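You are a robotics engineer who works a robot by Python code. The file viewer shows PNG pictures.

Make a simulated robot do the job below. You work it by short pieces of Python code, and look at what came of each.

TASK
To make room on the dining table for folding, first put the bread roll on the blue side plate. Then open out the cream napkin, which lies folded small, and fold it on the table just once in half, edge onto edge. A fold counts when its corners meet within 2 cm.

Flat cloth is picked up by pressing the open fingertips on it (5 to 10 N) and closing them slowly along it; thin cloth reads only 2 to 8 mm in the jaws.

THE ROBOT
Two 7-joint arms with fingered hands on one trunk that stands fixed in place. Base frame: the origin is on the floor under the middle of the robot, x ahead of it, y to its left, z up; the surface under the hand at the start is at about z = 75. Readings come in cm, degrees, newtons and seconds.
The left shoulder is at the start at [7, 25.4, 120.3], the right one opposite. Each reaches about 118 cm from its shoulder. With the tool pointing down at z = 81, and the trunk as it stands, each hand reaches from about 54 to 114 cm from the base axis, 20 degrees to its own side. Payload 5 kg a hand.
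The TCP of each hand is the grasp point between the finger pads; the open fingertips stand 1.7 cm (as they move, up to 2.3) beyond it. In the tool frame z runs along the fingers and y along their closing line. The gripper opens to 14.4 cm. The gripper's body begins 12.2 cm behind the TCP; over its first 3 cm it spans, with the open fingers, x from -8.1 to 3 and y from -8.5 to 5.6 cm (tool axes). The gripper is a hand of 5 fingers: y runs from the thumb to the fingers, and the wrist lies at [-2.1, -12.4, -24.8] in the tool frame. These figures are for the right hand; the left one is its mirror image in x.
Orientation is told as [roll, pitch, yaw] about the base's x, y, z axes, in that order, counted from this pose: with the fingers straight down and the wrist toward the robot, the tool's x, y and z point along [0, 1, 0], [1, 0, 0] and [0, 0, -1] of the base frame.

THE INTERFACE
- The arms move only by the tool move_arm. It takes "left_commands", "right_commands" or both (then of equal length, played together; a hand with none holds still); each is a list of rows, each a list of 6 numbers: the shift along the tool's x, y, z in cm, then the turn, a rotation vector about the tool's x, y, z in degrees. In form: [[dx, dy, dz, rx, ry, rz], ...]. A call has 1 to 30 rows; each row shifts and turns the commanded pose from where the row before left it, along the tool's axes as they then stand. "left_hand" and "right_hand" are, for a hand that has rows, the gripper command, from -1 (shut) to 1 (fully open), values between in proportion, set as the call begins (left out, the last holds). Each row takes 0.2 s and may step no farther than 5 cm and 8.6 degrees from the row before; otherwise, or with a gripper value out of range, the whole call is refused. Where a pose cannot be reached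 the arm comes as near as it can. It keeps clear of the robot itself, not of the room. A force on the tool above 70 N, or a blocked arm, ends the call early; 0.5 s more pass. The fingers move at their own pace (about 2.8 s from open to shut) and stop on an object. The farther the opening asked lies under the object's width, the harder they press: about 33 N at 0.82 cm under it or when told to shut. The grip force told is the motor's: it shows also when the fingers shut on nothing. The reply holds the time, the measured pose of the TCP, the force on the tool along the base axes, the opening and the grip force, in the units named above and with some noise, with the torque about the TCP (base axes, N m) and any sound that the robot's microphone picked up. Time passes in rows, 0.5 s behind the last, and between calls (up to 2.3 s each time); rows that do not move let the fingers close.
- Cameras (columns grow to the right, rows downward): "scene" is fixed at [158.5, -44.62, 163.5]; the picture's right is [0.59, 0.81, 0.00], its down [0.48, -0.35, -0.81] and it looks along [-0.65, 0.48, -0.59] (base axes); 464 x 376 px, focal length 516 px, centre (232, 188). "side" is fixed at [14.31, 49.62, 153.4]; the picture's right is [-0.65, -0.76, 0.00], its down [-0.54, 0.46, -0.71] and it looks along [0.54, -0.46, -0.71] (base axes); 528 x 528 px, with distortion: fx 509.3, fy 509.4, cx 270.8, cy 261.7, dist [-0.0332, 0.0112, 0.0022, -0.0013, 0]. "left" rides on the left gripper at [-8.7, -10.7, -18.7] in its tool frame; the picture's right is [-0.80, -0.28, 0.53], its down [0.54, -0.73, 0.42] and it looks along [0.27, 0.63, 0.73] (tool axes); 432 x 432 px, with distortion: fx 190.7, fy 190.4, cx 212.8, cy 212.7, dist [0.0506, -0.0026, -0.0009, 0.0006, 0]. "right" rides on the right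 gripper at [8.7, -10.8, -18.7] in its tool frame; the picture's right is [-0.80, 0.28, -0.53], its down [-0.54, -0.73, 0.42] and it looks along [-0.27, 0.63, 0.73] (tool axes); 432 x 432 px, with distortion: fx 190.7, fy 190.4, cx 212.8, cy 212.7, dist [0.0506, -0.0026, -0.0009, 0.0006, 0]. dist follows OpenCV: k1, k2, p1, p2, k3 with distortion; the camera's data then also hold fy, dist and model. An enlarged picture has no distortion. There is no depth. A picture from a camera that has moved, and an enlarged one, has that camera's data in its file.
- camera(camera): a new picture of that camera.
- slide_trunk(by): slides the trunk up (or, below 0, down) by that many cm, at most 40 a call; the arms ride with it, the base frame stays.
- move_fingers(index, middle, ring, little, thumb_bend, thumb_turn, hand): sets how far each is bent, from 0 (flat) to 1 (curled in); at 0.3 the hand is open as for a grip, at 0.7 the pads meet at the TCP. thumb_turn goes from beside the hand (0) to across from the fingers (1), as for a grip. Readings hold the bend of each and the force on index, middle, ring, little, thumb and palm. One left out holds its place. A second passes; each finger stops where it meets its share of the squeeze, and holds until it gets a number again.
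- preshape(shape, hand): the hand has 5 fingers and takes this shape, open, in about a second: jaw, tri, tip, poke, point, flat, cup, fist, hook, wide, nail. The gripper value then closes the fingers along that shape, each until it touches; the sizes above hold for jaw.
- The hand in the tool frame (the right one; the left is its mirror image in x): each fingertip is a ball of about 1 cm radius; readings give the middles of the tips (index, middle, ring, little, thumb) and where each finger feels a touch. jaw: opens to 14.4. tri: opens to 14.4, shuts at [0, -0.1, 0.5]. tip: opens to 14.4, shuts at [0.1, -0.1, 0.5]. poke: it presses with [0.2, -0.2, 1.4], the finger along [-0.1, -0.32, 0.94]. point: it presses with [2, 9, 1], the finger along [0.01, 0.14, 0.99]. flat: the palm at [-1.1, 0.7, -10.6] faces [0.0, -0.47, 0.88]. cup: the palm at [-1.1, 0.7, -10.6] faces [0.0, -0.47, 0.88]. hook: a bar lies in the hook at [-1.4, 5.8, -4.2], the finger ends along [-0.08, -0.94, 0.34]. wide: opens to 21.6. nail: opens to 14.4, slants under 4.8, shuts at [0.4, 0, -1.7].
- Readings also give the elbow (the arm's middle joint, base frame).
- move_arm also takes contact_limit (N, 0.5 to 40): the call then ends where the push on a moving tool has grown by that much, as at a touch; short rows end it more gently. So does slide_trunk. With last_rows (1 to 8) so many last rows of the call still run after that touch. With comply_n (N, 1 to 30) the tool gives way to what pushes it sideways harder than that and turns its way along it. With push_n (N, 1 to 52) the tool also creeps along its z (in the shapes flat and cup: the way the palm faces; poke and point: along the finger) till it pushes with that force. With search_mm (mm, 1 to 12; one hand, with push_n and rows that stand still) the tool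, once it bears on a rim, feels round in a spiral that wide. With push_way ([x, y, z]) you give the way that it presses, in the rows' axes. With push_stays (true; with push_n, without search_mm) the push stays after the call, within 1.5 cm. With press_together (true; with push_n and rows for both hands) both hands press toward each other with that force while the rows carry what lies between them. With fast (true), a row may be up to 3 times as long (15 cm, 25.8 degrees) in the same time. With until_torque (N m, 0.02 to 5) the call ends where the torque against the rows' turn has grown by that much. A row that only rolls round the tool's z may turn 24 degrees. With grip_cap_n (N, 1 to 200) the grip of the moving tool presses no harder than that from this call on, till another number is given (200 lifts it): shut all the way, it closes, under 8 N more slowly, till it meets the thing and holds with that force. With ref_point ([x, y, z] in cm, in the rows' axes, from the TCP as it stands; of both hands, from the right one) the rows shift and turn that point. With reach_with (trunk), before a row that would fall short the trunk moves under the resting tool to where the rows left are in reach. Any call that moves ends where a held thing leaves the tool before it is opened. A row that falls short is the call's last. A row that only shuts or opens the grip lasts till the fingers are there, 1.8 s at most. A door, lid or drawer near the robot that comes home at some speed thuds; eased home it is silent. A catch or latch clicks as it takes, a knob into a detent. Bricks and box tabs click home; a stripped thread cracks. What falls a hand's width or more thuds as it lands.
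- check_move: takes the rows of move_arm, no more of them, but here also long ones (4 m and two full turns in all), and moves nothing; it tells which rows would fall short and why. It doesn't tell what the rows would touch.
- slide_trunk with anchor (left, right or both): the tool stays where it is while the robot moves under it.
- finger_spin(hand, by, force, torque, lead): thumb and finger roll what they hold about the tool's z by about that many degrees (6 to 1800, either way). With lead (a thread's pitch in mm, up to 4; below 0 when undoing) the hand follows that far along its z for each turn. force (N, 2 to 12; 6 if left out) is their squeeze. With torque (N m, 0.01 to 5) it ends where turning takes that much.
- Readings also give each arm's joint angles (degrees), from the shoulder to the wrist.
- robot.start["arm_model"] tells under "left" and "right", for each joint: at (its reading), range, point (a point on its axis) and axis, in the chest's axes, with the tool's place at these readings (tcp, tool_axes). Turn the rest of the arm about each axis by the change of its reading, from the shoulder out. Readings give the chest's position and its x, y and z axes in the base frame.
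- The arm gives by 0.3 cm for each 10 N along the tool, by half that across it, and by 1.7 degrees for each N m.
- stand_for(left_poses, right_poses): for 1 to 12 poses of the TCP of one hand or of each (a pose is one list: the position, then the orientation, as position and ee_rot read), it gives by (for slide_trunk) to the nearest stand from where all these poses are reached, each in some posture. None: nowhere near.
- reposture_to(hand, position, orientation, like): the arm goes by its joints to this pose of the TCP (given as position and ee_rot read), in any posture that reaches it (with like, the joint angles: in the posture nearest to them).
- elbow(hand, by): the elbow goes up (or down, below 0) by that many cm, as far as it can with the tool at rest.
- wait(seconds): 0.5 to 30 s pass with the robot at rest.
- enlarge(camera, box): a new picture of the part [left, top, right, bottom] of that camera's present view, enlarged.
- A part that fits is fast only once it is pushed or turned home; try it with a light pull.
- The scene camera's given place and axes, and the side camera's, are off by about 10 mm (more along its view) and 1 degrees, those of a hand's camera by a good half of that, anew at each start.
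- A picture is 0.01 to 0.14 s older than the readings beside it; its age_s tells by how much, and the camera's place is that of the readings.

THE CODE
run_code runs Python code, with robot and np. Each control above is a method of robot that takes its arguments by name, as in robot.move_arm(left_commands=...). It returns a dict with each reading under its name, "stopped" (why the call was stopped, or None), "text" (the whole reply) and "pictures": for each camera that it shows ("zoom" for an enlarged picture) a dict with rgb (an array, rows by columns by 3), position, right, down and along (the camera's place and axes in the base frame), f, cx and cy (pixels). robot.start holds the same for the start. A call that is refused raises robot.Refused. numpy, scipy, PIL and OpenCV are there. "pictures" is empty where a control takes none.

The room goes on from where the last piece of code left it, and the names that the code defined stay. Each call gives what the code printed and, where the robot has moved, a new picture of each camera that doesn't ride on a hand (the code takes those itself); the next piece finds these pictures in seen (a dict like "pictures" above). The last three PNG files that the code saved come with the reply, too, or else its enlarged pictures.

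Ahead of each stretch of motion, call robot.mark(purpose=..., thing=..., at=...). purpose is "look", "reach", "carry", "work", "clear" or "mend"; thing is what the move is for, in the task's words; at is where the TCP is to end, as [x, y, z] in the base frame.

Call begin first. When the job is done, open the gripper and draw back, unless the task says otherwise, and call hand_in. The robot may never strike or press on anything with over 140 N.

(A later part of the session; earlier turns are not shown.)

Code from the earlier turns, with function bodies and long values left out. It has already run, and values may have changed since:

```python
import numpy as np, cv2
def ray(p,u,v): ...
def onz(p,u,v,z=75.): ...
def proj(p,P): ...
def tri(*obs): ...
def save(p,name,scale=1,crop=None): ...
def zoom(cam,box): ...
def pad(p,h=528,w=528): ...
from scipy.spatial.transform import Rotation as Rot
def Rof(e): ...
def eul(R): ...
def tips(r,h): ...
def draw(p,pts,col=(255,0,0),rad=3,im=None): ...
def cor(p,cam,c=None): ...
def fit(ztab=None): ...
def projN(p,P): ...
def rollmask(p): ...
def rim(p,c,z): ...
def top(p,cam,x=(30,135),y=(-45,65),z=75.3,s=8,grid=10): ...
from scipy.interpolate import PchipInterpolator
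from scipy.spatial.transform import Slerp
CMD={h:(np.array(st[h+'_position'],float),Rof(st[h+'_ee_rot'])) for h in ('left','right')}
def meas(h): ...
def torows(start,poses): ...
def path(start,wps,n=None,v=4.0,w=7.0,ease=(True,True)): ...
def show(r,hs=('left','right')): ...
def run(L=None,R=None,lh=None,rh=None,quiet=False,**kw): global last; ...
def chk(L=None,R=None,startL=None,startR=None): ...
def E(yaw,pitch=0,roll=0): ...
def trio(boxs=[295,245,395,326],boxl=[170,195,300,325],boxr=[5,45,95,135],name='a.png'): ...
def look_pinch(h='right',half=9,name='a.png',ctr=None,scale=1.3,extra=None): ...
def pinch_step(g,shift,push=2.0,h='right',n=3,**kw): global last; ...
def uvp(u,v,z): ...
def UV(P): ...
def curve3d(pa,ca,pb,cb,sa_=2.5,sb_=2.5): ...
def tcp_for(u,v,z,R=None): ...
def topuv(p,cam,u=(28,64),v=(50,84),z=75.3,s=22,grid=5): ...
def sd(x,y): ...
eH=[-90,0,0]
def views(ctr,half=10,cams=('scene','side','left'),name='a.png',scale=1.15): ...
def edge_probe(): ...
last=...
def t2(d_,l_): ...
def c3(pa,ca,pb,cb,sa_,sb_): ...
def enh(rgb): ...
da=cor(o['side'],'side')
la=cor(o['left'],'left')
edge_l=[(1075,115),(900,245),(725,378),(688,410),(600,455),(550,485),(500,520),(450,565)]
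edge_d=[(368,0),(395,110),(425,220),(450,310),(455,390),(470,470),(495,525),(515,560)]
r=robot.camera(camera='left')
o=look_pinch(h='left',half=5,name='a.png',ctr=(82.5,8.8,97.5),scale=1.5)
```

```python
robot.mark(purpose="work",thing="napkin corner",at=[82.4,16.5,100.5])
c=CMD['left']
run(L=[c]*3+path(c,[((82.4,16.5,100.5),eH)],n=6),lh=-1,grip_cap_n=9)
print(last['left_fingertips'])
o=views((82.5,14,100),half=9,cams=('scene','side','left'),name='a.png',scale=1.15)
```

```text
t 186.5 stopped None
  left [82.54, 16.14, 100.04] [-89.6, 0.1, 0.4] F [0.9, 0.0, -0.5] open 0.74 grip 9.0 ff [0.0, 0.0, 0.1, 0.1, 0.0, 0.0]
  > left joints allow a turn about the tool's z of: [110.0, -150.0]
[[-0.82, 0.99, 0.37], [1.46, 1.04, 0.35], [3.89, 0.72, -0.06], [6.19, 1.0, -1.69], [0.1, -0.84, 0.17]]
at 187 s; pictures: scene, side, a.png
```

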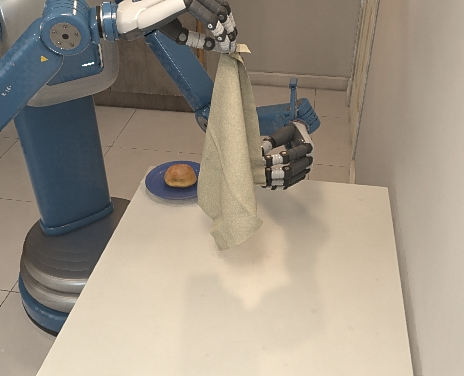

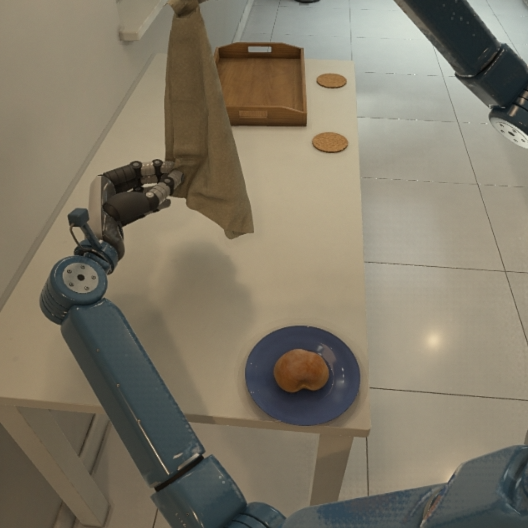

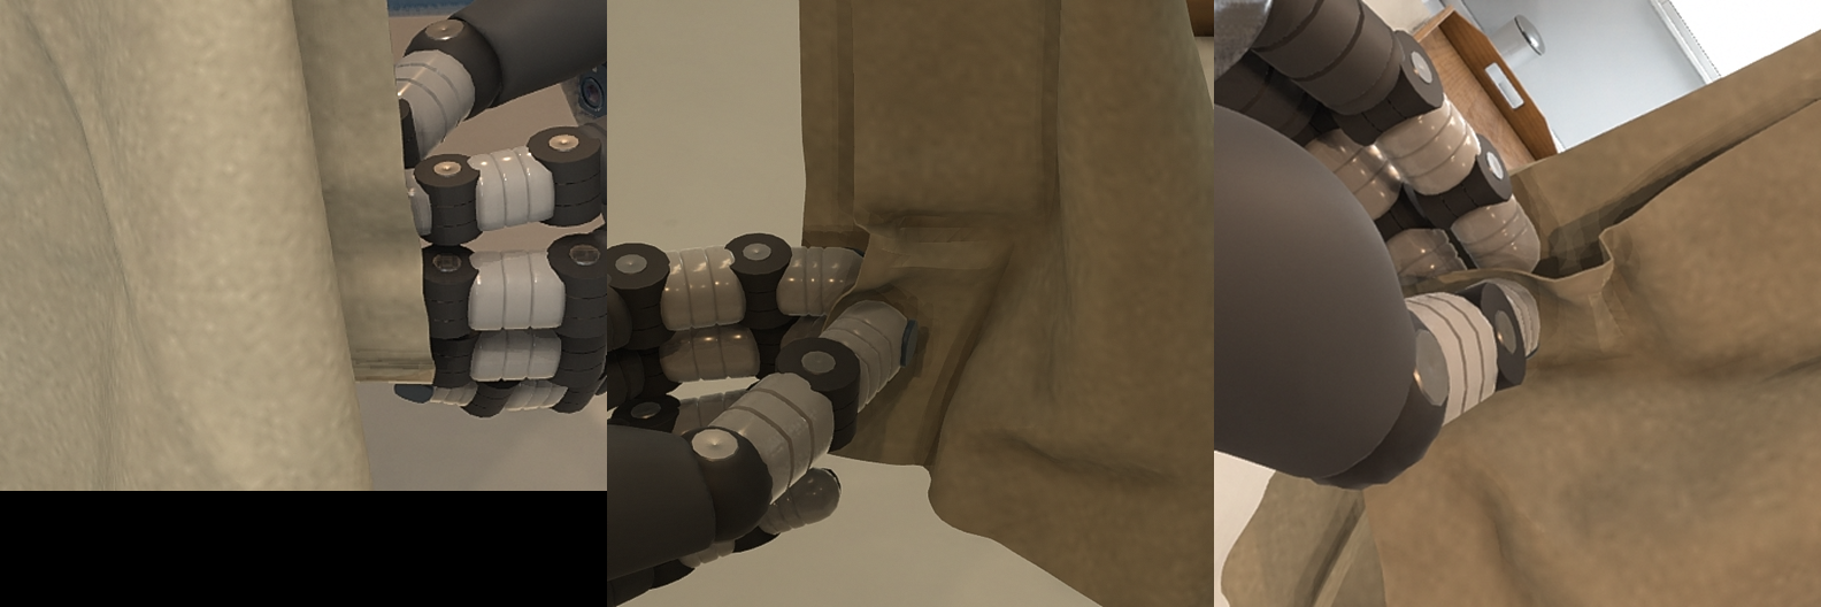

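```python
o=look_pinch(h='left',half=5,name='d.png',ctr=(82.8,15.5,100.3),scale=0.5,extra=['scene','side','left'])
for k,n in zip(o.keys(),['a.png','b.png','c.png']): save(enh(o[k]['rgb']),n,2)
```

```text
at 189 s; pictures: a.png, b.png, c.png
```

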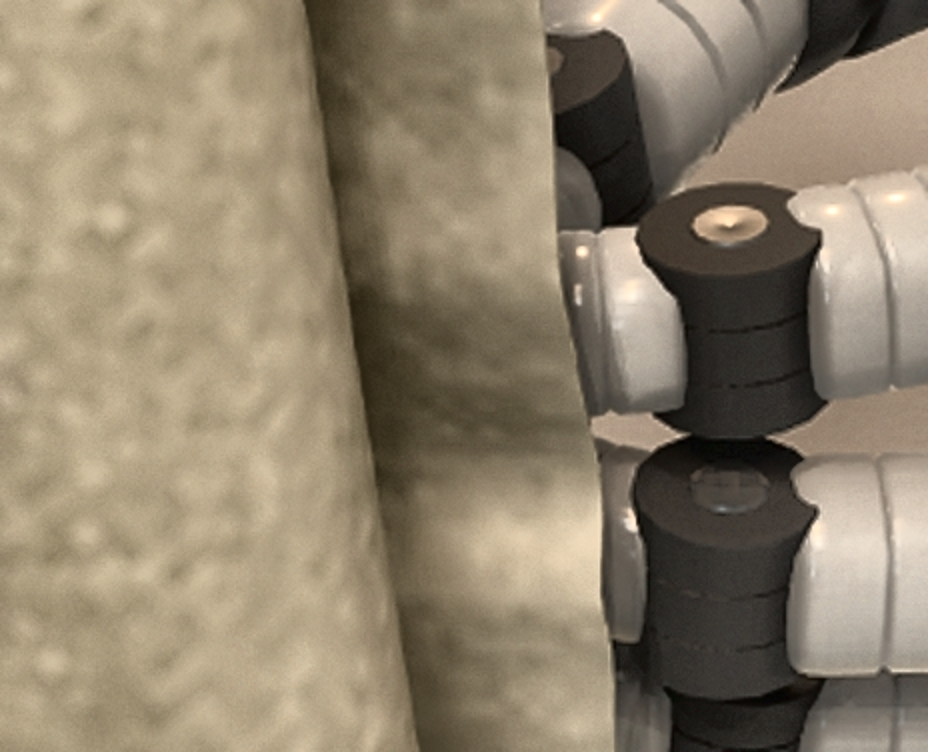

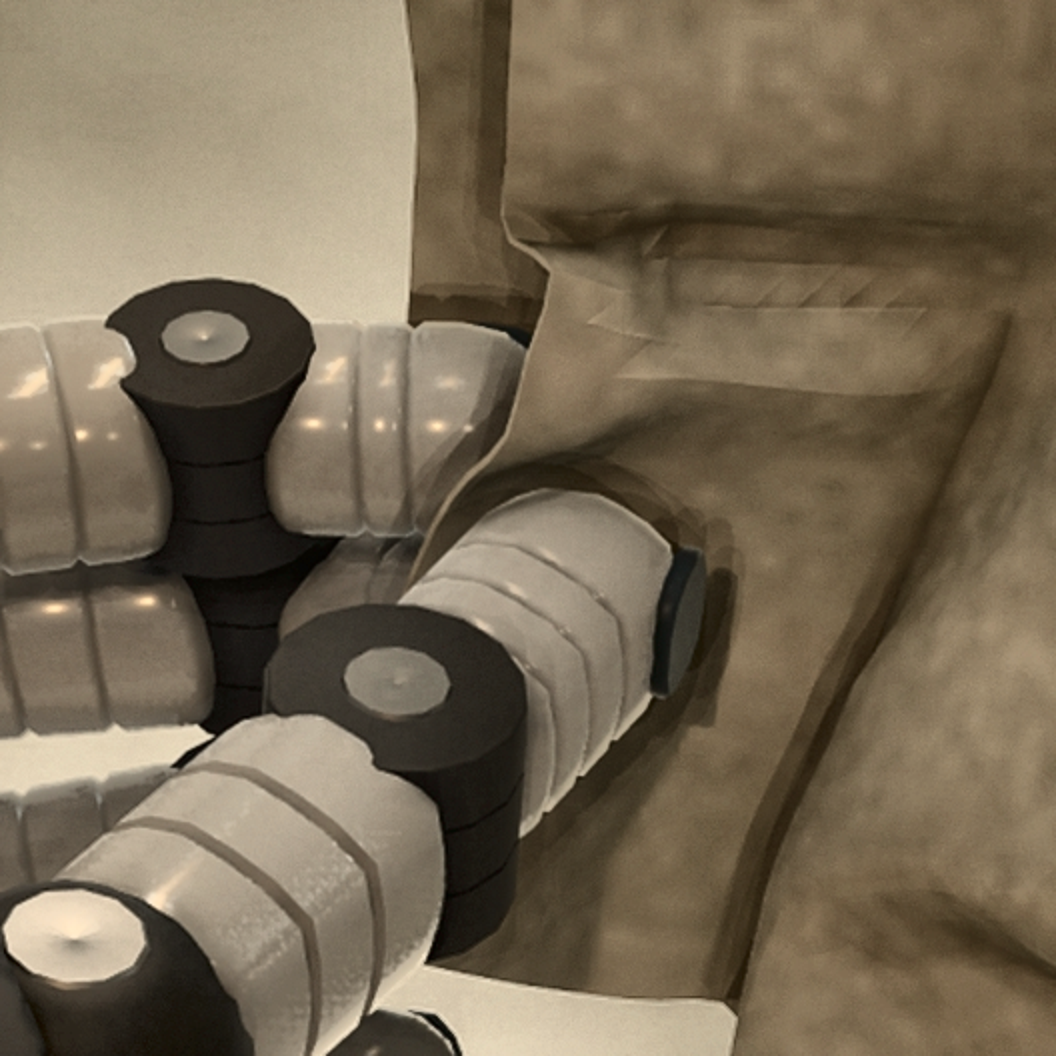

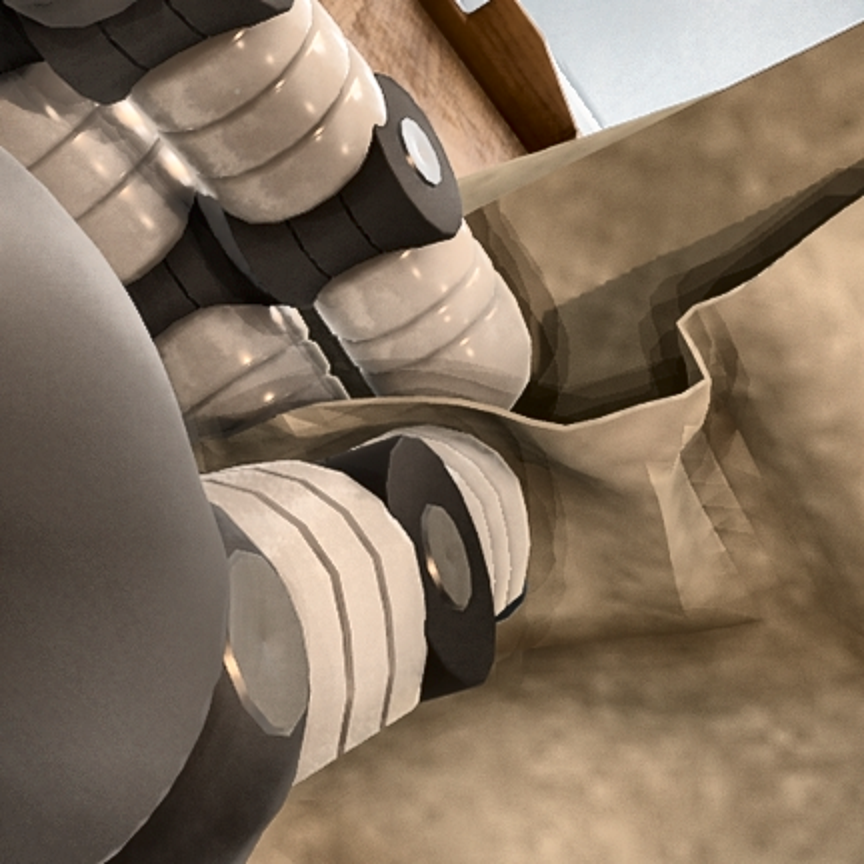

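```python
L1=path(CMD['left'],[((78,25,110),[-48,-12,0]),((68,27,119.5),[0,-35,0])],n=20)
R1=path(CMD['right'],[((78,3.5,127),[15,-42,32]),((68,-3.5,119.5),[25,-32,0])],n=20)
for a,b in zip(L1,R1): print(np.round(a[0],1),np.round(b[0],1),round(np.linalg.norm(a[0]-b[0]),1),np.round(eul(b[1])))
print(chk(L=L1,R=R1))
L2=path(L1[-1],[((104,27,77.5),[0,-5,0])],n=10)
R2=path(R1[-1],[((101.5,-4.5,77.5),[0,-8,-30])],n=10)
print(chk(L=L1[1::2]+L2,R=R1[1::2]+R2))
```

```text
[ 82.3  17.  100.9] [ 81.9   8.8 129. ] 29.2 [  1. -52.  62.]
[ 82.   18.  101.9] [ 81.7   8.3 129. ] 28.8 [  3. -51.  59.]
[ 81.6  19.4 103.1] [ 81.4   7.7 128.8] 28.3 [  5. -50.  55.]
[ 81.1  20.7 104.3] [ 81.    7.1 128.7] 27.9 [  7. -49.  51.]
[ 80.6  21.8 105.4] [ 80.5   6.4 128.4] 27.7 [  9. -48.  47.]
[ 80.   22.9 106.6] [ 80.    5.8 128.1] 27.5 [ 10. -47.  44.]
[ 79.4  23.8 107.7] [ 79.5   5.1 127.8] 27.4 [ 12. -45.  40.]
[ 78.8  24.5 108.8] [ 78.9   4.4 127.5] 27.4 [ 13. -44.  37.]
[ 78.1  25.  109.9] [ 78.3   3.8 127.1] 27.3 [ 15. -43.  33.]
[ 77.4  25.3 110.9] [ 77.6   3.1 126.8] 27.3 [ 16. -42.  30.]
[ 76.6  25.6 111.9] [ 76.9   2.4 126.3] 27.3 [ 17. -41.  26.]
[ 75.7  25.9 112.9] [ 76.    1.7 125.7] 27.4 [ 19. -40.  23.]
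[ 74.8  26.2 113.9] [ 75.1   1.  125.1] 27.5 [ 20. -39.  19.]
[ 73.8  26.4 114.9] [ 74.1   0.3 124.3] 27.8 [ 21. -38.  16.]
[ 72.8  26.6 115.9] [ 73.   -0.4 123.5] 28.1 [ 22. -37.  13.]
[ 71.7  26.8 116.8] [ 71.9  -1.2 122.6] 28.5 [ 23. -36.  10.]
[ 70.5  26.9 117.7] [ 70.7  -1.9 121.6] 29.1 [ 24. -35.   6.]
[ 69.4  27.  118.6] [ 69.4  -2.7 120.6] 29.7 [ 24. -33.   3.]
[ 68.4  27.  119.2] [ 68.5  -3.2 119.9] 30.2 [ 25. -32.   1.]
[ 68.   27.  119.5] [ 68.   -3.5 119.5] 30.5 [ 25. -32.   0.]
every row is in reach
left fingertips at the last pose, as now bent (base frame): [[69.1, 25.8, 119.4], [69.1, 28.1, 119.4], [68.6, 30.5, 119.6], [67.9, 32.7, 121.2], [67.4, 26.6, 118.5]]
right fingertips at the last pose, as now bent (base frame): [[68.6, -2.9, 119.8], [68.8, -5.1, 118.9], [69.2, -7.4, 118.3], [69.1, -10.2, 119.1], [67.3, -3.9, 118.6]]
None
every row is in reach
left fingertips at the last pose, as now bent (base frame): [[105.1, 26.2, 76.8], [105.1, 28.5, 76.9], [104.7, 30.9, 77.2], [104.9, 33.1, 79.0], [103.2, 27.0, 76.9]]
right fingertips at the last pose, as now bent (base frame): [[102.5, -4.1, 77.1], [101.0, -6.1, 77.2], [99.8, -8.1, 77.5], [98.7, -10.1, 79.4], [100.5, -4.2, 77.0]]
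None
at 191 s; pictures: scene, side
```

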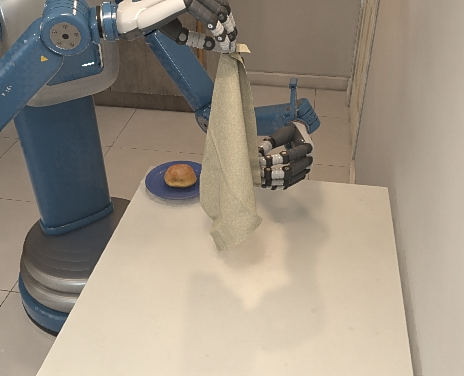

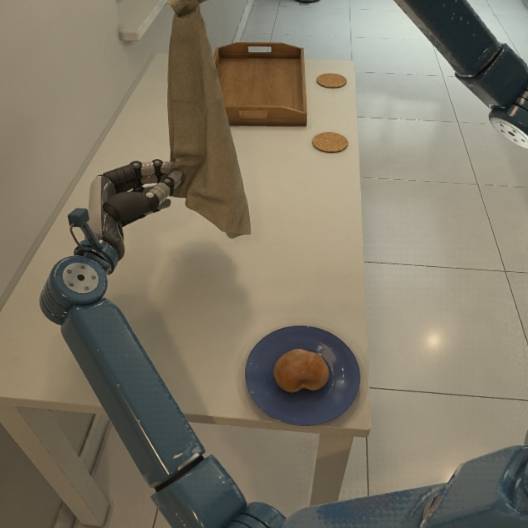

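```python
robot.mark(purpose="work",thing="napkin (open it out)",at=[68,27,119.5])
run(L=L1,R=R1)
o=views((68,12,100),half=32,cams=('scene','side'),name='a.png',scale=1.7)
```

```text
t 195.9 stopped None
  left [68.04, 26.66, 119.08] [0.3, -34.8, -0.1] F [0.6, 0.1, -0.5] open 0.75 grip 9.2 ff [0.0, 0.1, 0.0, 0.1, 0.1, 0.0]
  right [68.13, -4.09, 119.83] [25.4, -32.2, -0.3] F [-0.7, 0.9, 0.6] open 0.0 grip 7.8 ff [0.0, 0.1, 0.1, 0.0, 0.1, 0.0]
  > left joints allow a turn about the tool's z of: [240.0, -30.0]
  > right joints allow a turn about the tool's z of: [30.0, -250.0]
at 196 s; pictures: scene, side, a.png
```

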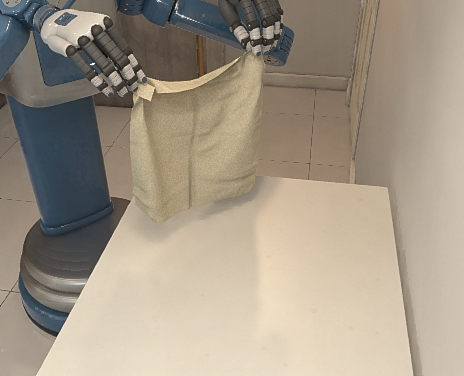

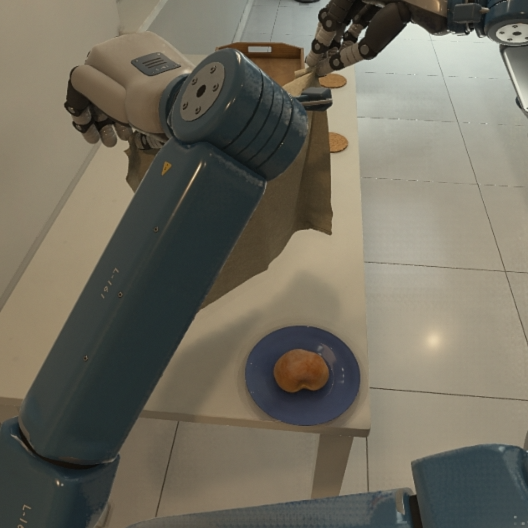

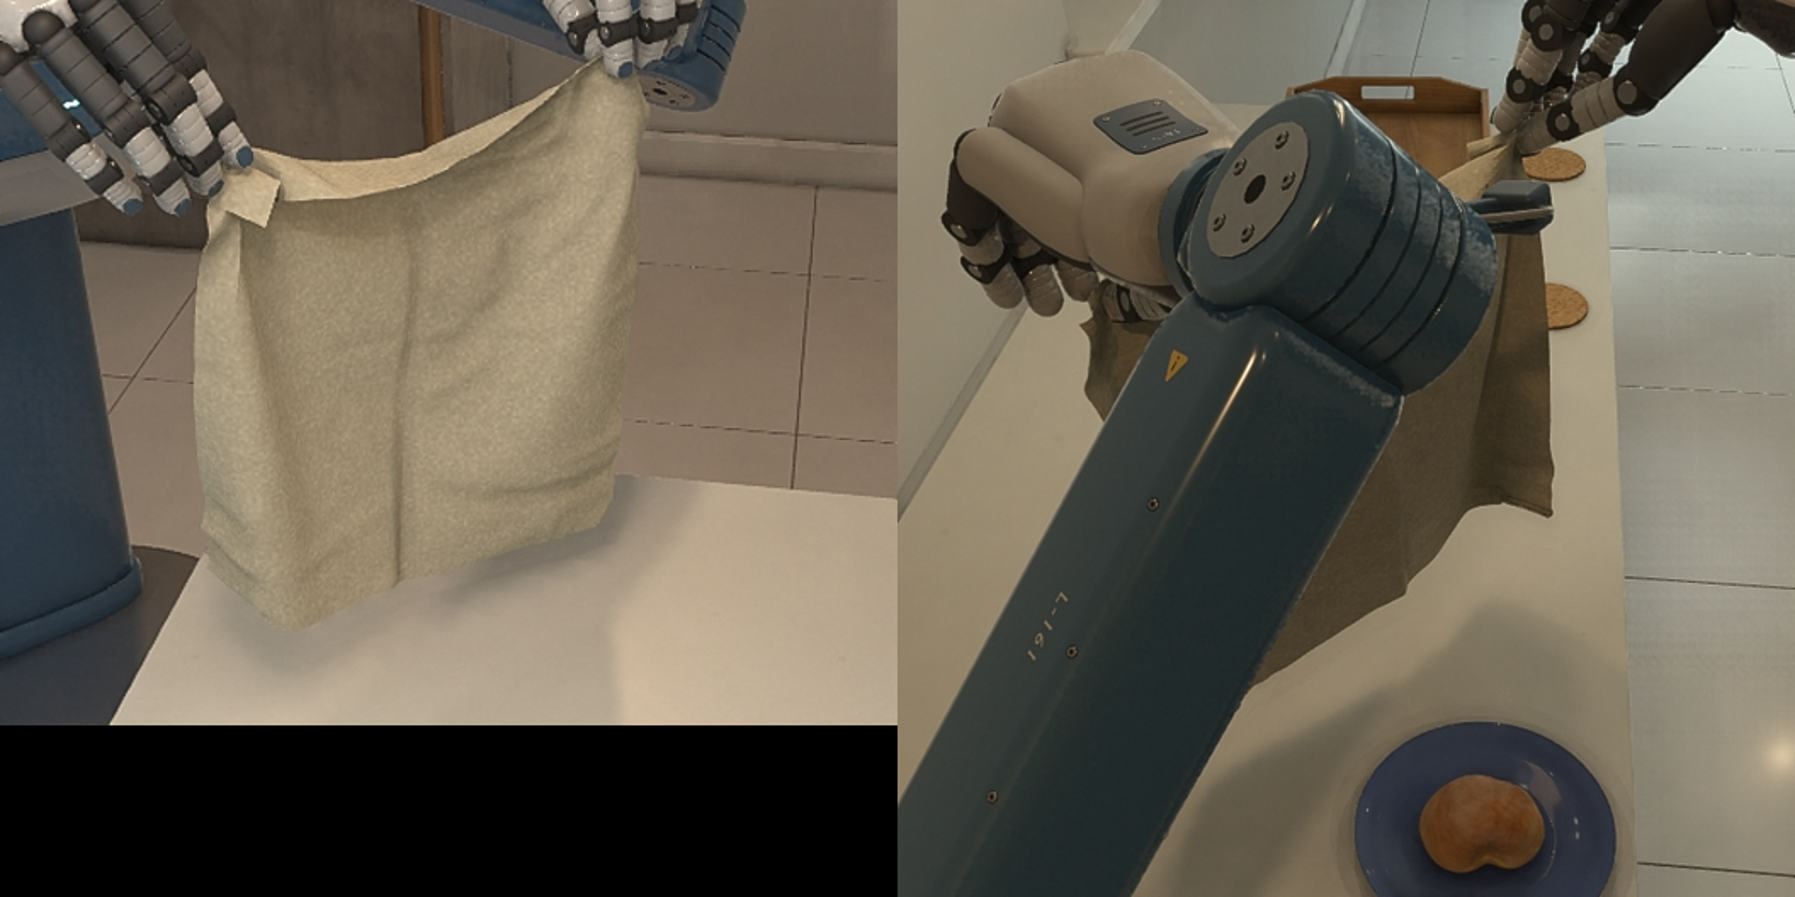

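```python
pl=robot.camera(camera='left')['pictures']['left'];pr=robot.camera(camera='right')['pictures']['right']
sc=o['scene'];sd=o['side']
save(np.hstack([pl['rgb'],pr['rgb']]),'a.png',2)
save(sc['rgb'],'b.png',3)
```

```text
at 198 s; pictures: a.png, b.png
```

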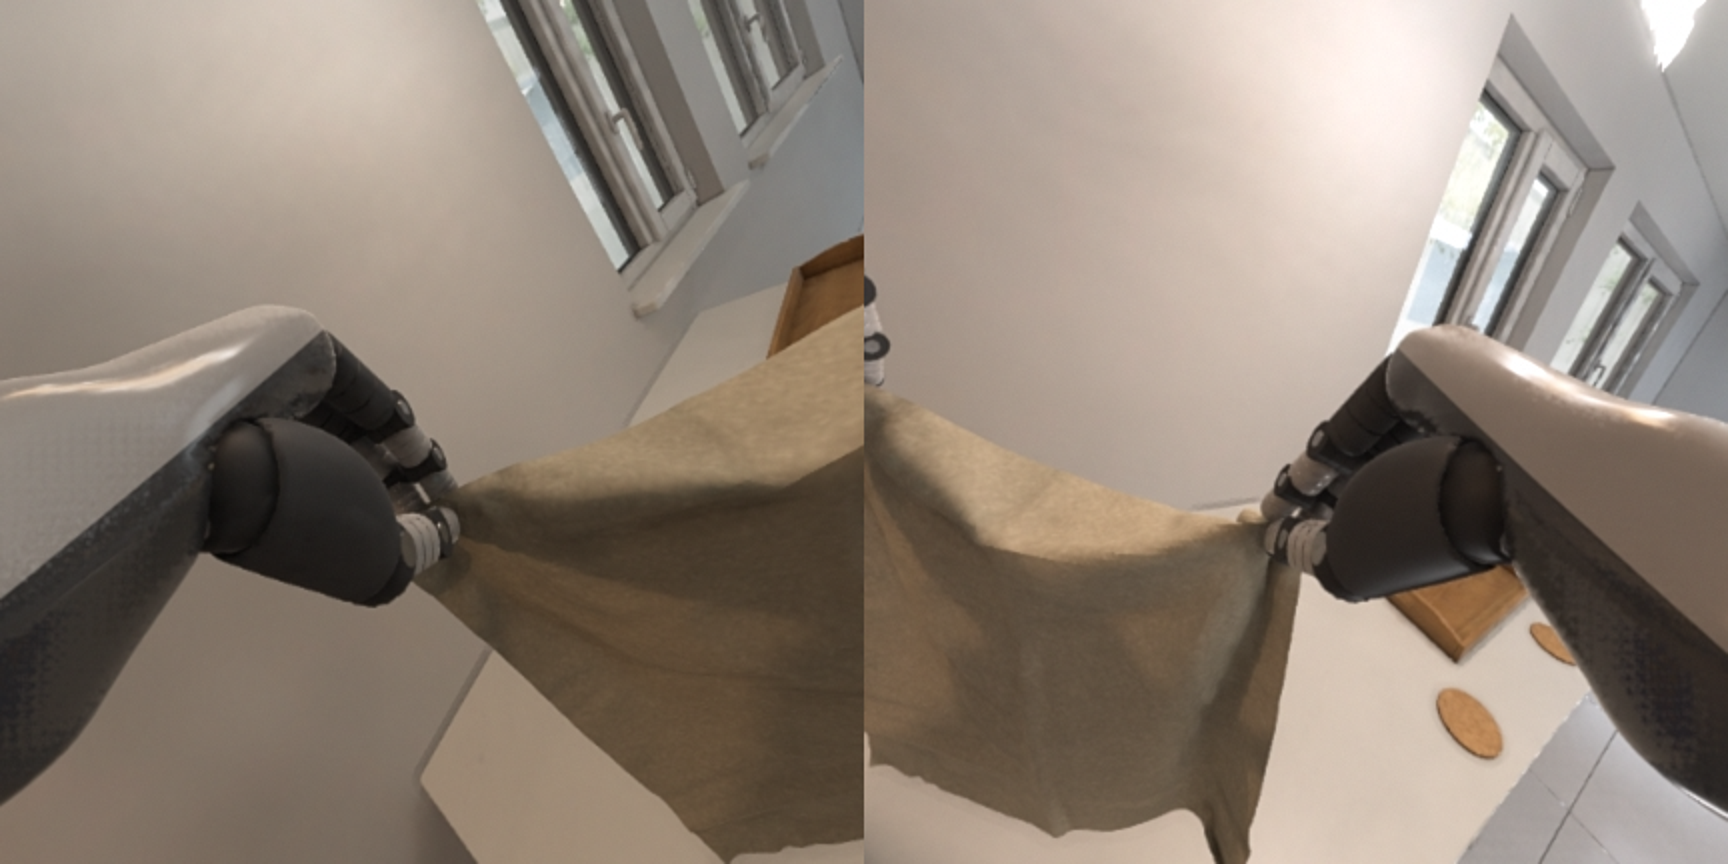

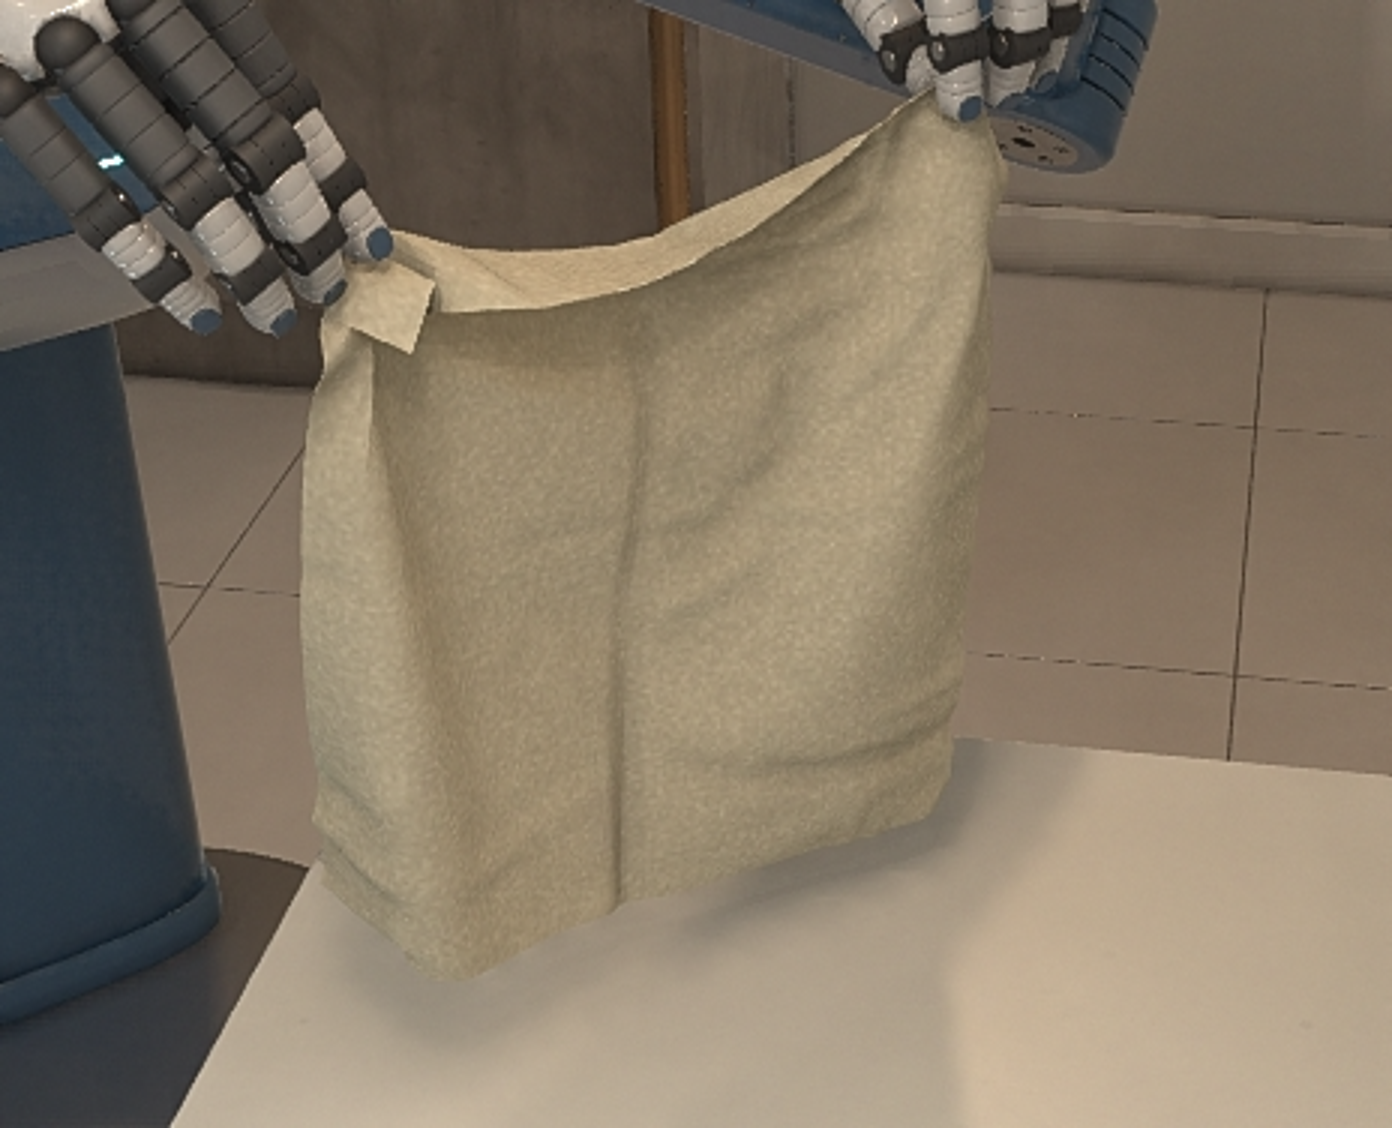

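```python
scc=cor(sc,'scene');sdc=cor(sd,'side');prc=cor(pr,'right');plc=cor(pl,'left')
# side zoom was shown at 1.7x, offset 898
def S(u,v): return (sdc,(u-898)/1.7,v/1.7)
def C(u,v): return (scc,u/3,v/3)
print('L4',tri(S(1552,516),C(323,882)))
print('crease bottom',tri(S(1404,594),C(618,908)))
print('crease bottom r',tri((prc,(1058-864)/2,836/2),C(618,908)))
print('pleat',tri(S(1478,505),C(455,978)))
zr=zoom('right',[0,180,250,430]);zl=zoom('left',[190,140,432,382])
save(enh(zr['rgb']),'a.png',2.5)
for P in [(68,28,80),(68,30,80),(66,28,80)]: print(projN(scc,P)*3,projN(plc,P)*2)
```

```text
L4 (array([63.26, -5.97, 86.52]), [0.33, 0.33])
crease bottom (array([67.71,  7.03, 81.98]), [0.13, 0.13])
crease bottom r (array([67.93,  6.78, 82.25]), [0.02, 0.02])
pleat (array([70.29, -3.43, 84.29]), [0.03, 0.03])
[[961.47 799.13]] [[719.67 885.1 ]]
[[991.1  786.47]] [[693.82 889.91]]
[[938.74 781.42]] [[738.86 928.41]]
at 201 s; pictures: a.png
```

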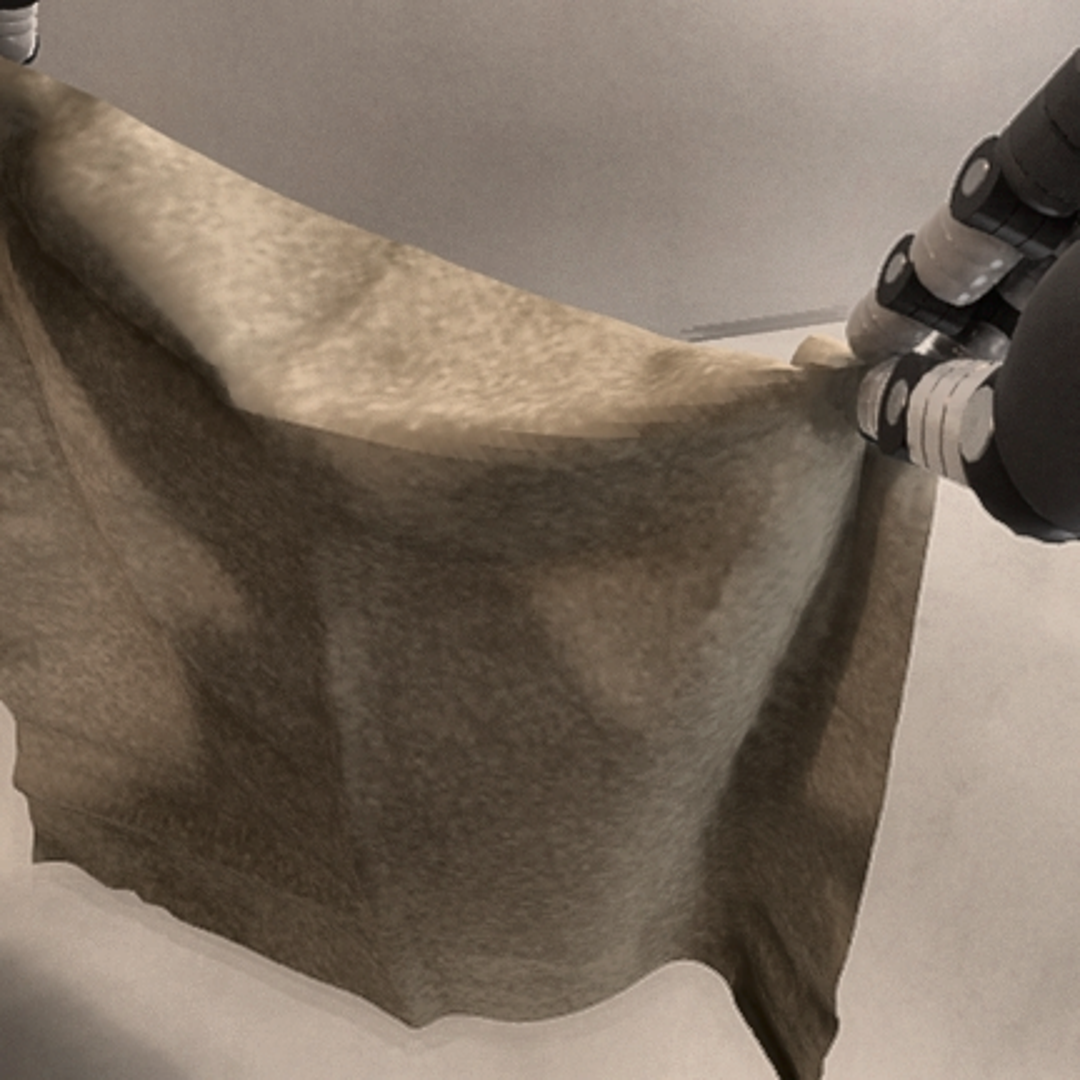

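```python
zrc=cor(zr,'right')
e_r=[(40,70),(130,115),(260,185),(400,243),(520,287),(650,338),(740,357),(795,368)]
e_s=[(935,92),(900,110),(850,152),(780,205),(700,260),(630,288),(560,305),(500,311),(440,312),(425,300)]
X=c3(zrc,e_r,scc,e_s,2.5,3);print(np.round(X,2))
print('len',np.sum(np.linalg.norm(np.diff(X[:,:3],axis=0),axis=1)))
for h in ('left','right'): print(h,np.round(tips(last,h),1)[[0,1,4]])
print('L1 tip ray', [np.round(onz(scc,412/3,352/3,z),1) for z in (116,117,118,119)])
```

```text
[[ 68.36  23.02 119.27   0.05]
 [ 68.81  20.53 118.48   0.02]
 [ 69.36  16.65 117.28   0.06]
 [ 70.08  12.28 116.32   0.07]
 [ 70.53   8.4  115.95   0.01]
 [ 70.13   3.7  115.99   0.04]
 [ 70.     0.78 116.51   0.  ]
 [ 69.35  -1.04 117.23   0.01]]
len 24.95611159592792
left [[ 69.1  25.8 119.3]
 [ 69.   28.3 119.3]
 [ 67.4  26.8 118.5]]
right [[ 68.7  -3.  120. ]
 [ 68.9  -5.3 119. ]
 [ 67.3  -4.1 118.8]]
L1 tip ray [array([ 70.8,  -2.5, 116. ]), array([ 72.6,  -3.4, 117. ]), array([ 74.5,  -4.3, 118. ]), array([ 76.4,  -5.2, 119. ])]
at 201 s; pictures: none, as the robot has not moved
```

```python
wl=[((64.3,27,116.8),[0,-35,0]),((70,27,111.8),[0,-31,0]),((85,27,98),[0,-20,0]),((99,27,83.5),[0,-9,0]),((104.8,27,77.6),[0,-5,0])]
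wr=[((64.3,-3.3,112.8),[22,-32,0]),((70,-3.3,107.8),[19,-29,-3]),((84,-3.3,94.8),[11,-20,-15]),((96.5,-3.3,82.2),[3,-11,-26]),((101.3,-3.3,77.0),[0,-8,-30])]
def sync_path(start,wps,ts,n):
    P=np.array([start[0]]+[np.array(w[0],float) for w in wps]);Rs=np.array([start[1]]+[Rof(w[1]) if np.ndim(w[1])==1 else w[1] for w in wps])
    ts=np.r_[0,ts];f=PchipInterpolator(ts,P);sl=Slerp(ts,Rot.from_matrix(Rs))
    wt=np.ones(n);wt[0]=.35;wt[1]=.75;wt[-1]=.35;wt[-2]=.75
    t=np.clip(np.cumsum(wt)/wt.sum()*ts[-1],0,ts[-1]);return list(zip(f(t),sl(t).as_matrix()))
ts=[4.5,8.5,16,23.5,27.5]
L2=sync_path(CMD['left'],wl,ts,28);R2=sync_path(CMD['right'],wr,ts,28)
print([round(np.linalg.norm(a[0]-b[0]),1) for a,b in zip(L2,R2)])
robot.mark(purpose="work",thing="napkin (lay it open on the table)",at=[104.8,27,77.6])
run(L=L2,R=R2)
o=views((85,10,76),half=32,cams=('scene','side'),name='a.png',scale=1.7)
```

```text
[np.float64(30.5), np.float64(30.5), np.float64(30.5), np.float64(30.5), np.float64(30.5), np.float64(30.6), np.float64(30.6), np.float64(30.6), np.float64(30.6), np.float64(30.6), np.float64(30.5), np.float64(30.5), np.float64(30.5), np.float64(30.5), np.float64(30.5), np.float64(30.5), np.float64(30.5), np.float64(30.5), np.float64(30.4), np.float64(30.4), np.float64(30.4), np.float64(30.4), np.float64(30.4), np.float64(30.4), np.float64(30.5), np.float64(30.5), np.float64(30.5), np.float64(30.5)]
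t 202.1 stopped None
  left [64.55, 26.87, 117.21] [0.2, -34.8, -0.1] F [0.5, -0.4, -0.2] open 0.75 grip 9.2 ff [0.1, 0.0, 0.0, 0.0, 0.1, 0.0]
  right [64.34, -3.8, 113.35] [22.7, -31.9, -0.5] F [0.5, 0.4, -0.6] open 0.0 grip 7.5 ff [0.1, 0.1, 0.1, 0.0, 0.0, 0.0]
  > left hand out of reach, approached as far as the arm can: row 5 (row 5: joint 4 at its end (1 is at the shoulder); short by 0.6 cm and 0.0 degrees)
  > left joints allow a turn about the tool's z of: [250.0, 0.0]
  > right joints allow a turn about the tool's z of: [30.0, -260.0]
at 202 s; pictures: scene, side, a.png
```

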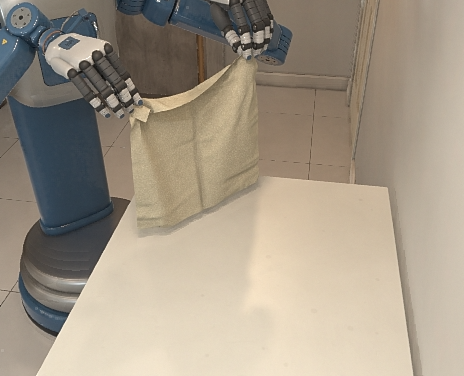

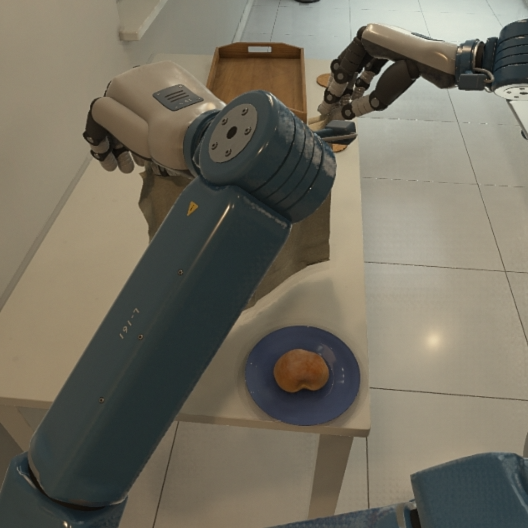

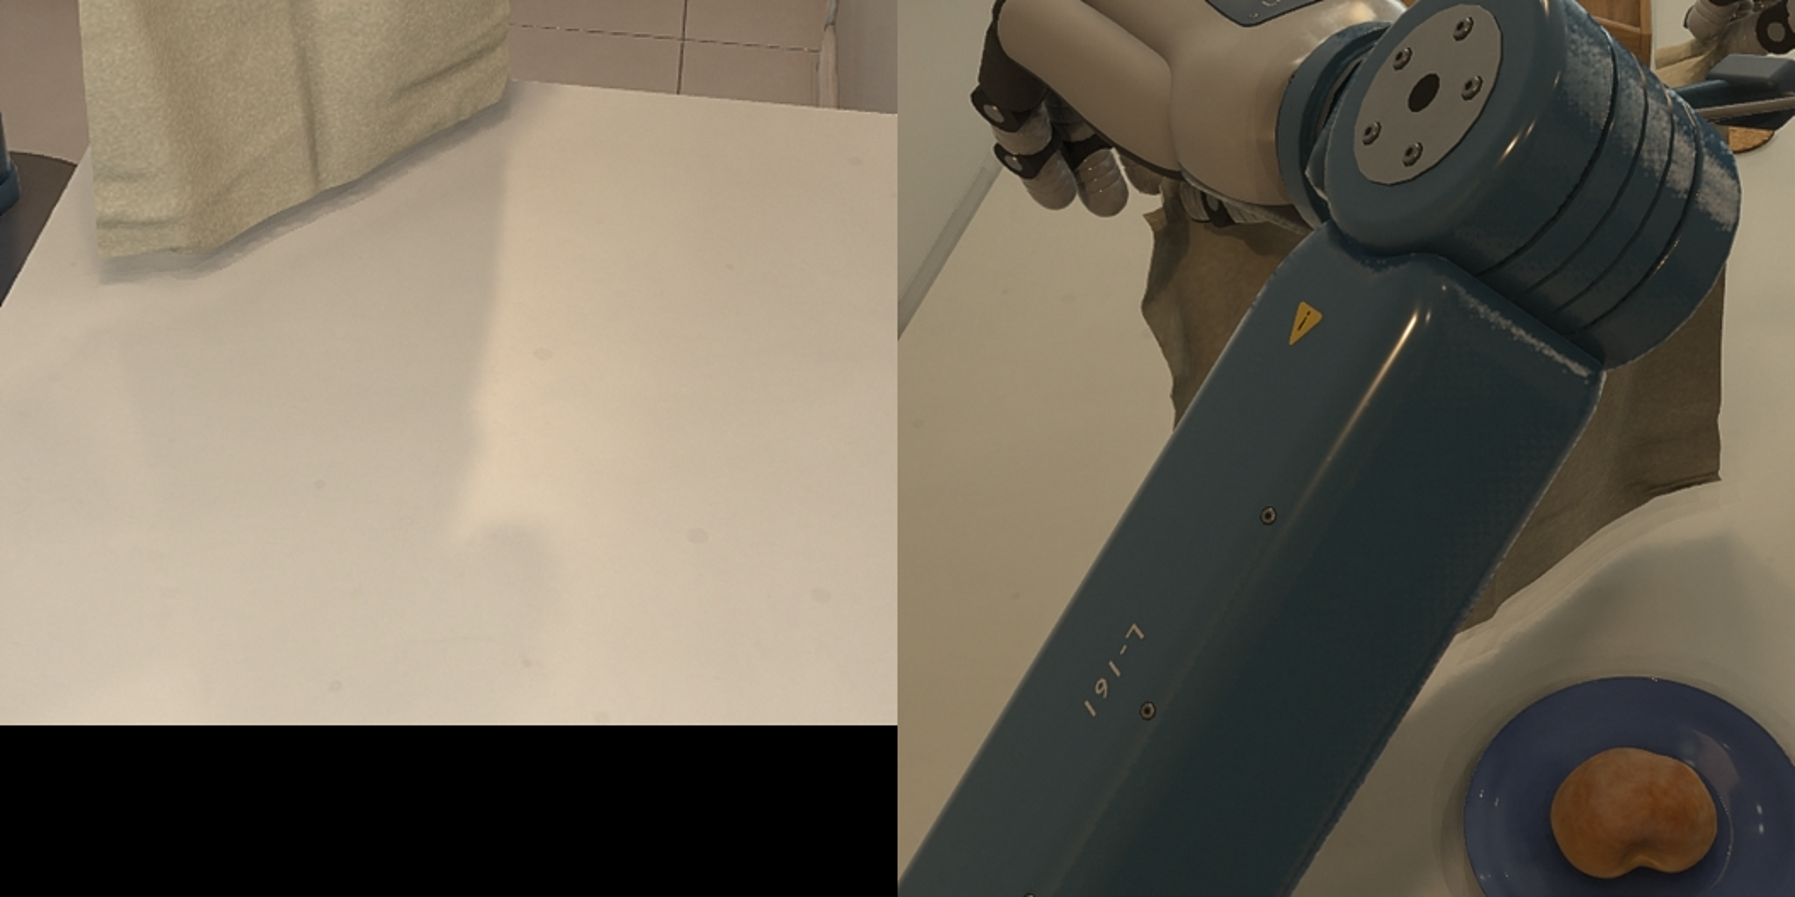

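```python
for h in ('left','right'): CMD[h]=meas(h)
wl=[((70.5,26.8,112),[0,-29,0]),((85,26.8,97.8),[0,-20,0]),((99,26.8,83.2),[0,-9,0]),((104.8,26.8,77.2),[0,-5,0])]
wr=[((70.3,-3.9,108.2),[19,-29,-3]),((84,-3.9,95),[11,-20,-15]),((96.5,-3.9,82.5),[3,-11,-26]),((101.3,-3.9,77.3),[0,-8,-30])]
ts=[4,12,19.5,23.5]
L2=sync_path(CMD['left'],wl,ts,24);R2=sync_path(CMD['right'],wr,ts,24)
res=robot.check_move(left_commands=torows(CMD['left'],L2),right_commands=torows(CMD['right'],R2))['text'];print(res)
if res.startswith('every row'):
    robot.mark(purpose="work",thing="napkin (lay it open on the table)",at=[104.8,26.8,77.2])
    run(L=L2,R=R2)
    o=views((85,10,76),half=32,cams=('scene','side'),name='a.png',scale=1.7)
```

```text
every row is in reach
left fingertips at the last pose, as now bent (base frame): [[105.9, 25.9, 76.9], [105.9, 28.3, 76.9], [105.6, 30.6, 77.3], [105.7, 32.8, 79.0], [104.0, 26.7, 76.9]]
right fingertips at the last pose, as now bent (base frame): [[102.3, -3.3, 76.8], [100.9, -5.2, 76.8], [99.6, -7.3, 77.2], [98.6, -9.2, 79.0], [100.4, -3.4, 76.7]]
t 209.9 stopped None
  left [104.81, 26.8, 77.19] [0.0, -5.2, -0.1] F [0.5, 1.0, -0.7] open 0.75 grip 8.9 ff [0.0, 0.0, 0.0, 0.0, 0.0, 0.1]
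  right [101.3, -3.81, 77.24] [-0.2, -7.9, -29.7] F [0.1, 0.0, 1.2] open 0.0 grip 7.6 ff [0.0, 0.0, 0.1, 0.0, 0.0, 0.0]
  > left joints allow a turn about the tool's z of: [40.0, -60.0]
  > right joints allow a turn about the tool's z of: [20.0, -90.0]
at 210 s; pictures: scene, side, a.png
```

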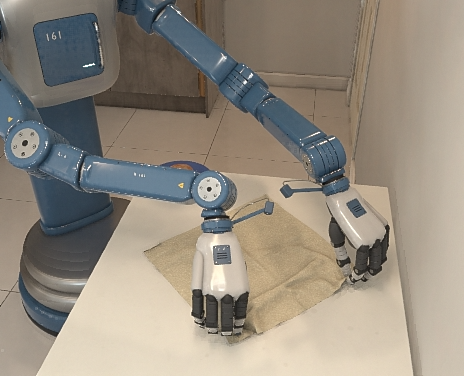

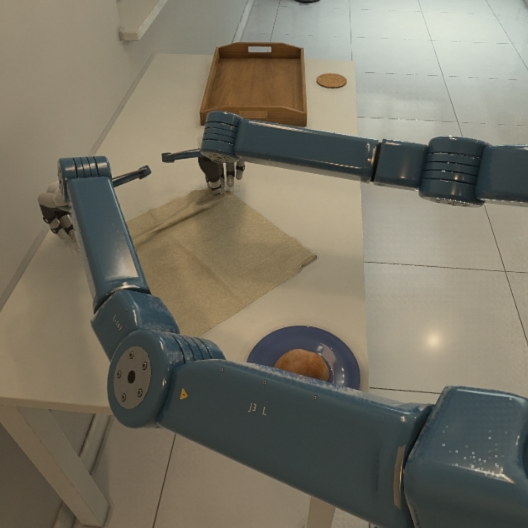

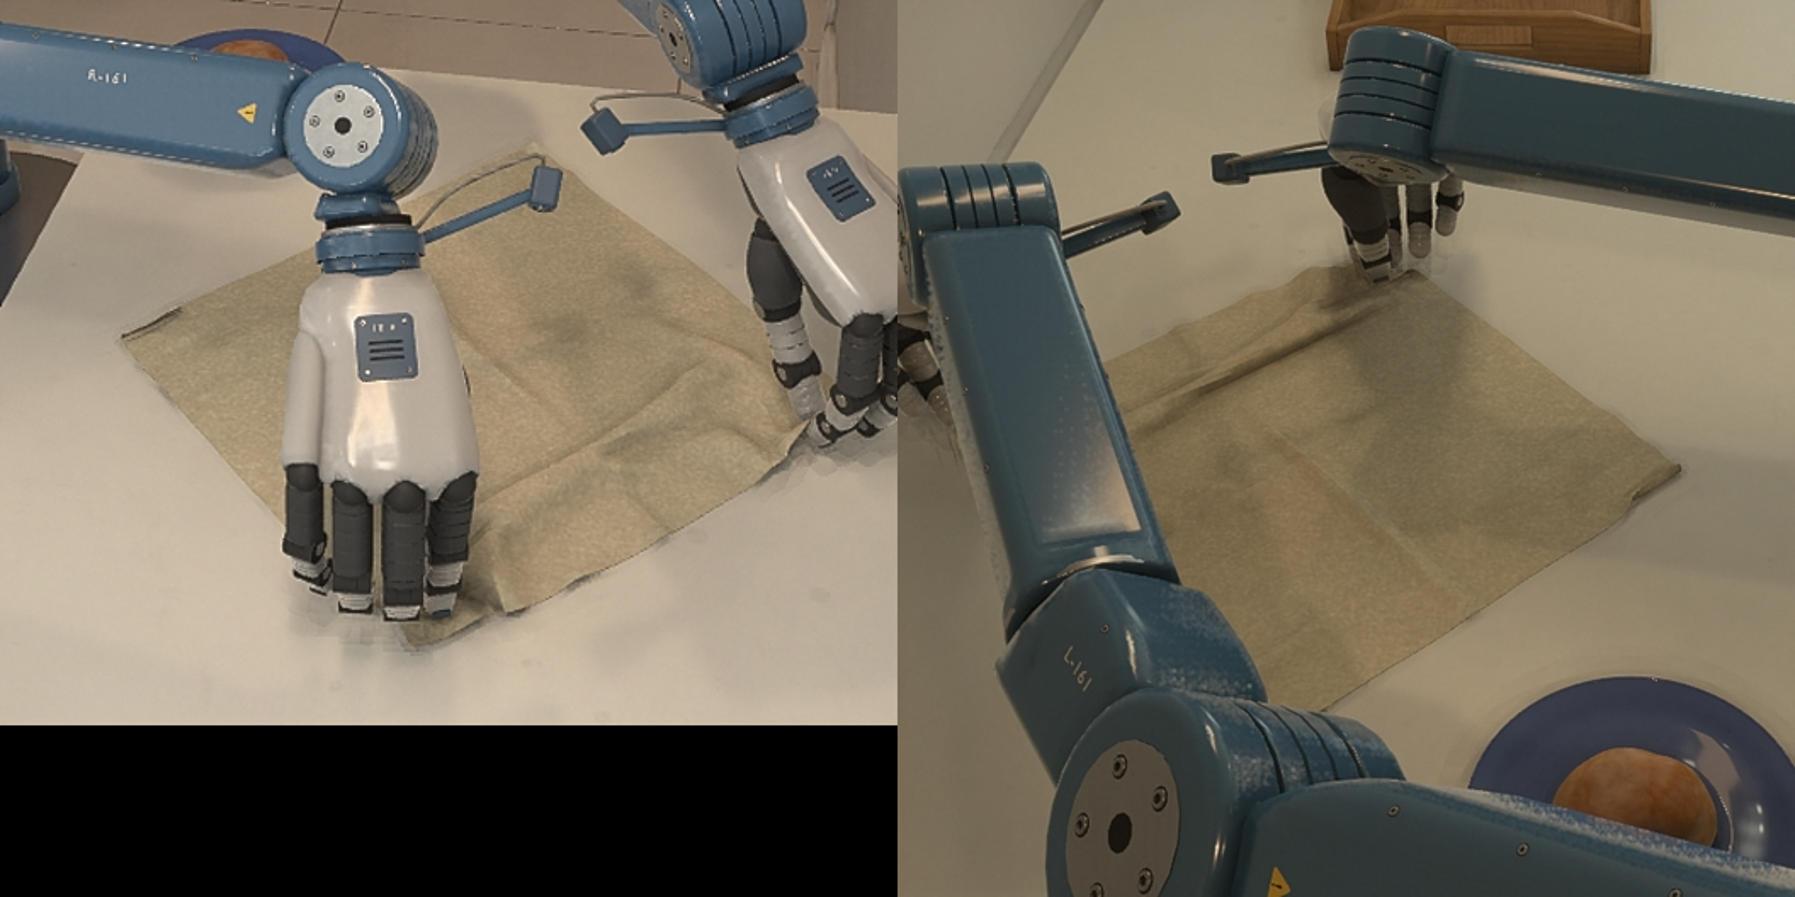

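```python
pl=robot.camera(camera='left')['pictures']['left'];pr=robot.camera(camera='right')['pictures']['right']
save(np.hstack([pl['rgb'],pr['rgb']]),'a.png',2)
t1=top(o['scene'],'scene',x=(58,112),y=(-16,38),s=16,grid=10);t2_=top(o['side'],'side',x=(58,112),y=(-16,38),s=16,grid=10)
save(np.hstack([np.array(t1),np.array(t2_)]),'b.png',1)
look_pinch(h='right',half=8,name='c.png',extra=['scene','side','right'],scale=1.15)
```

```text
at 214 s; pictures: a.png, b.png, c.png
```

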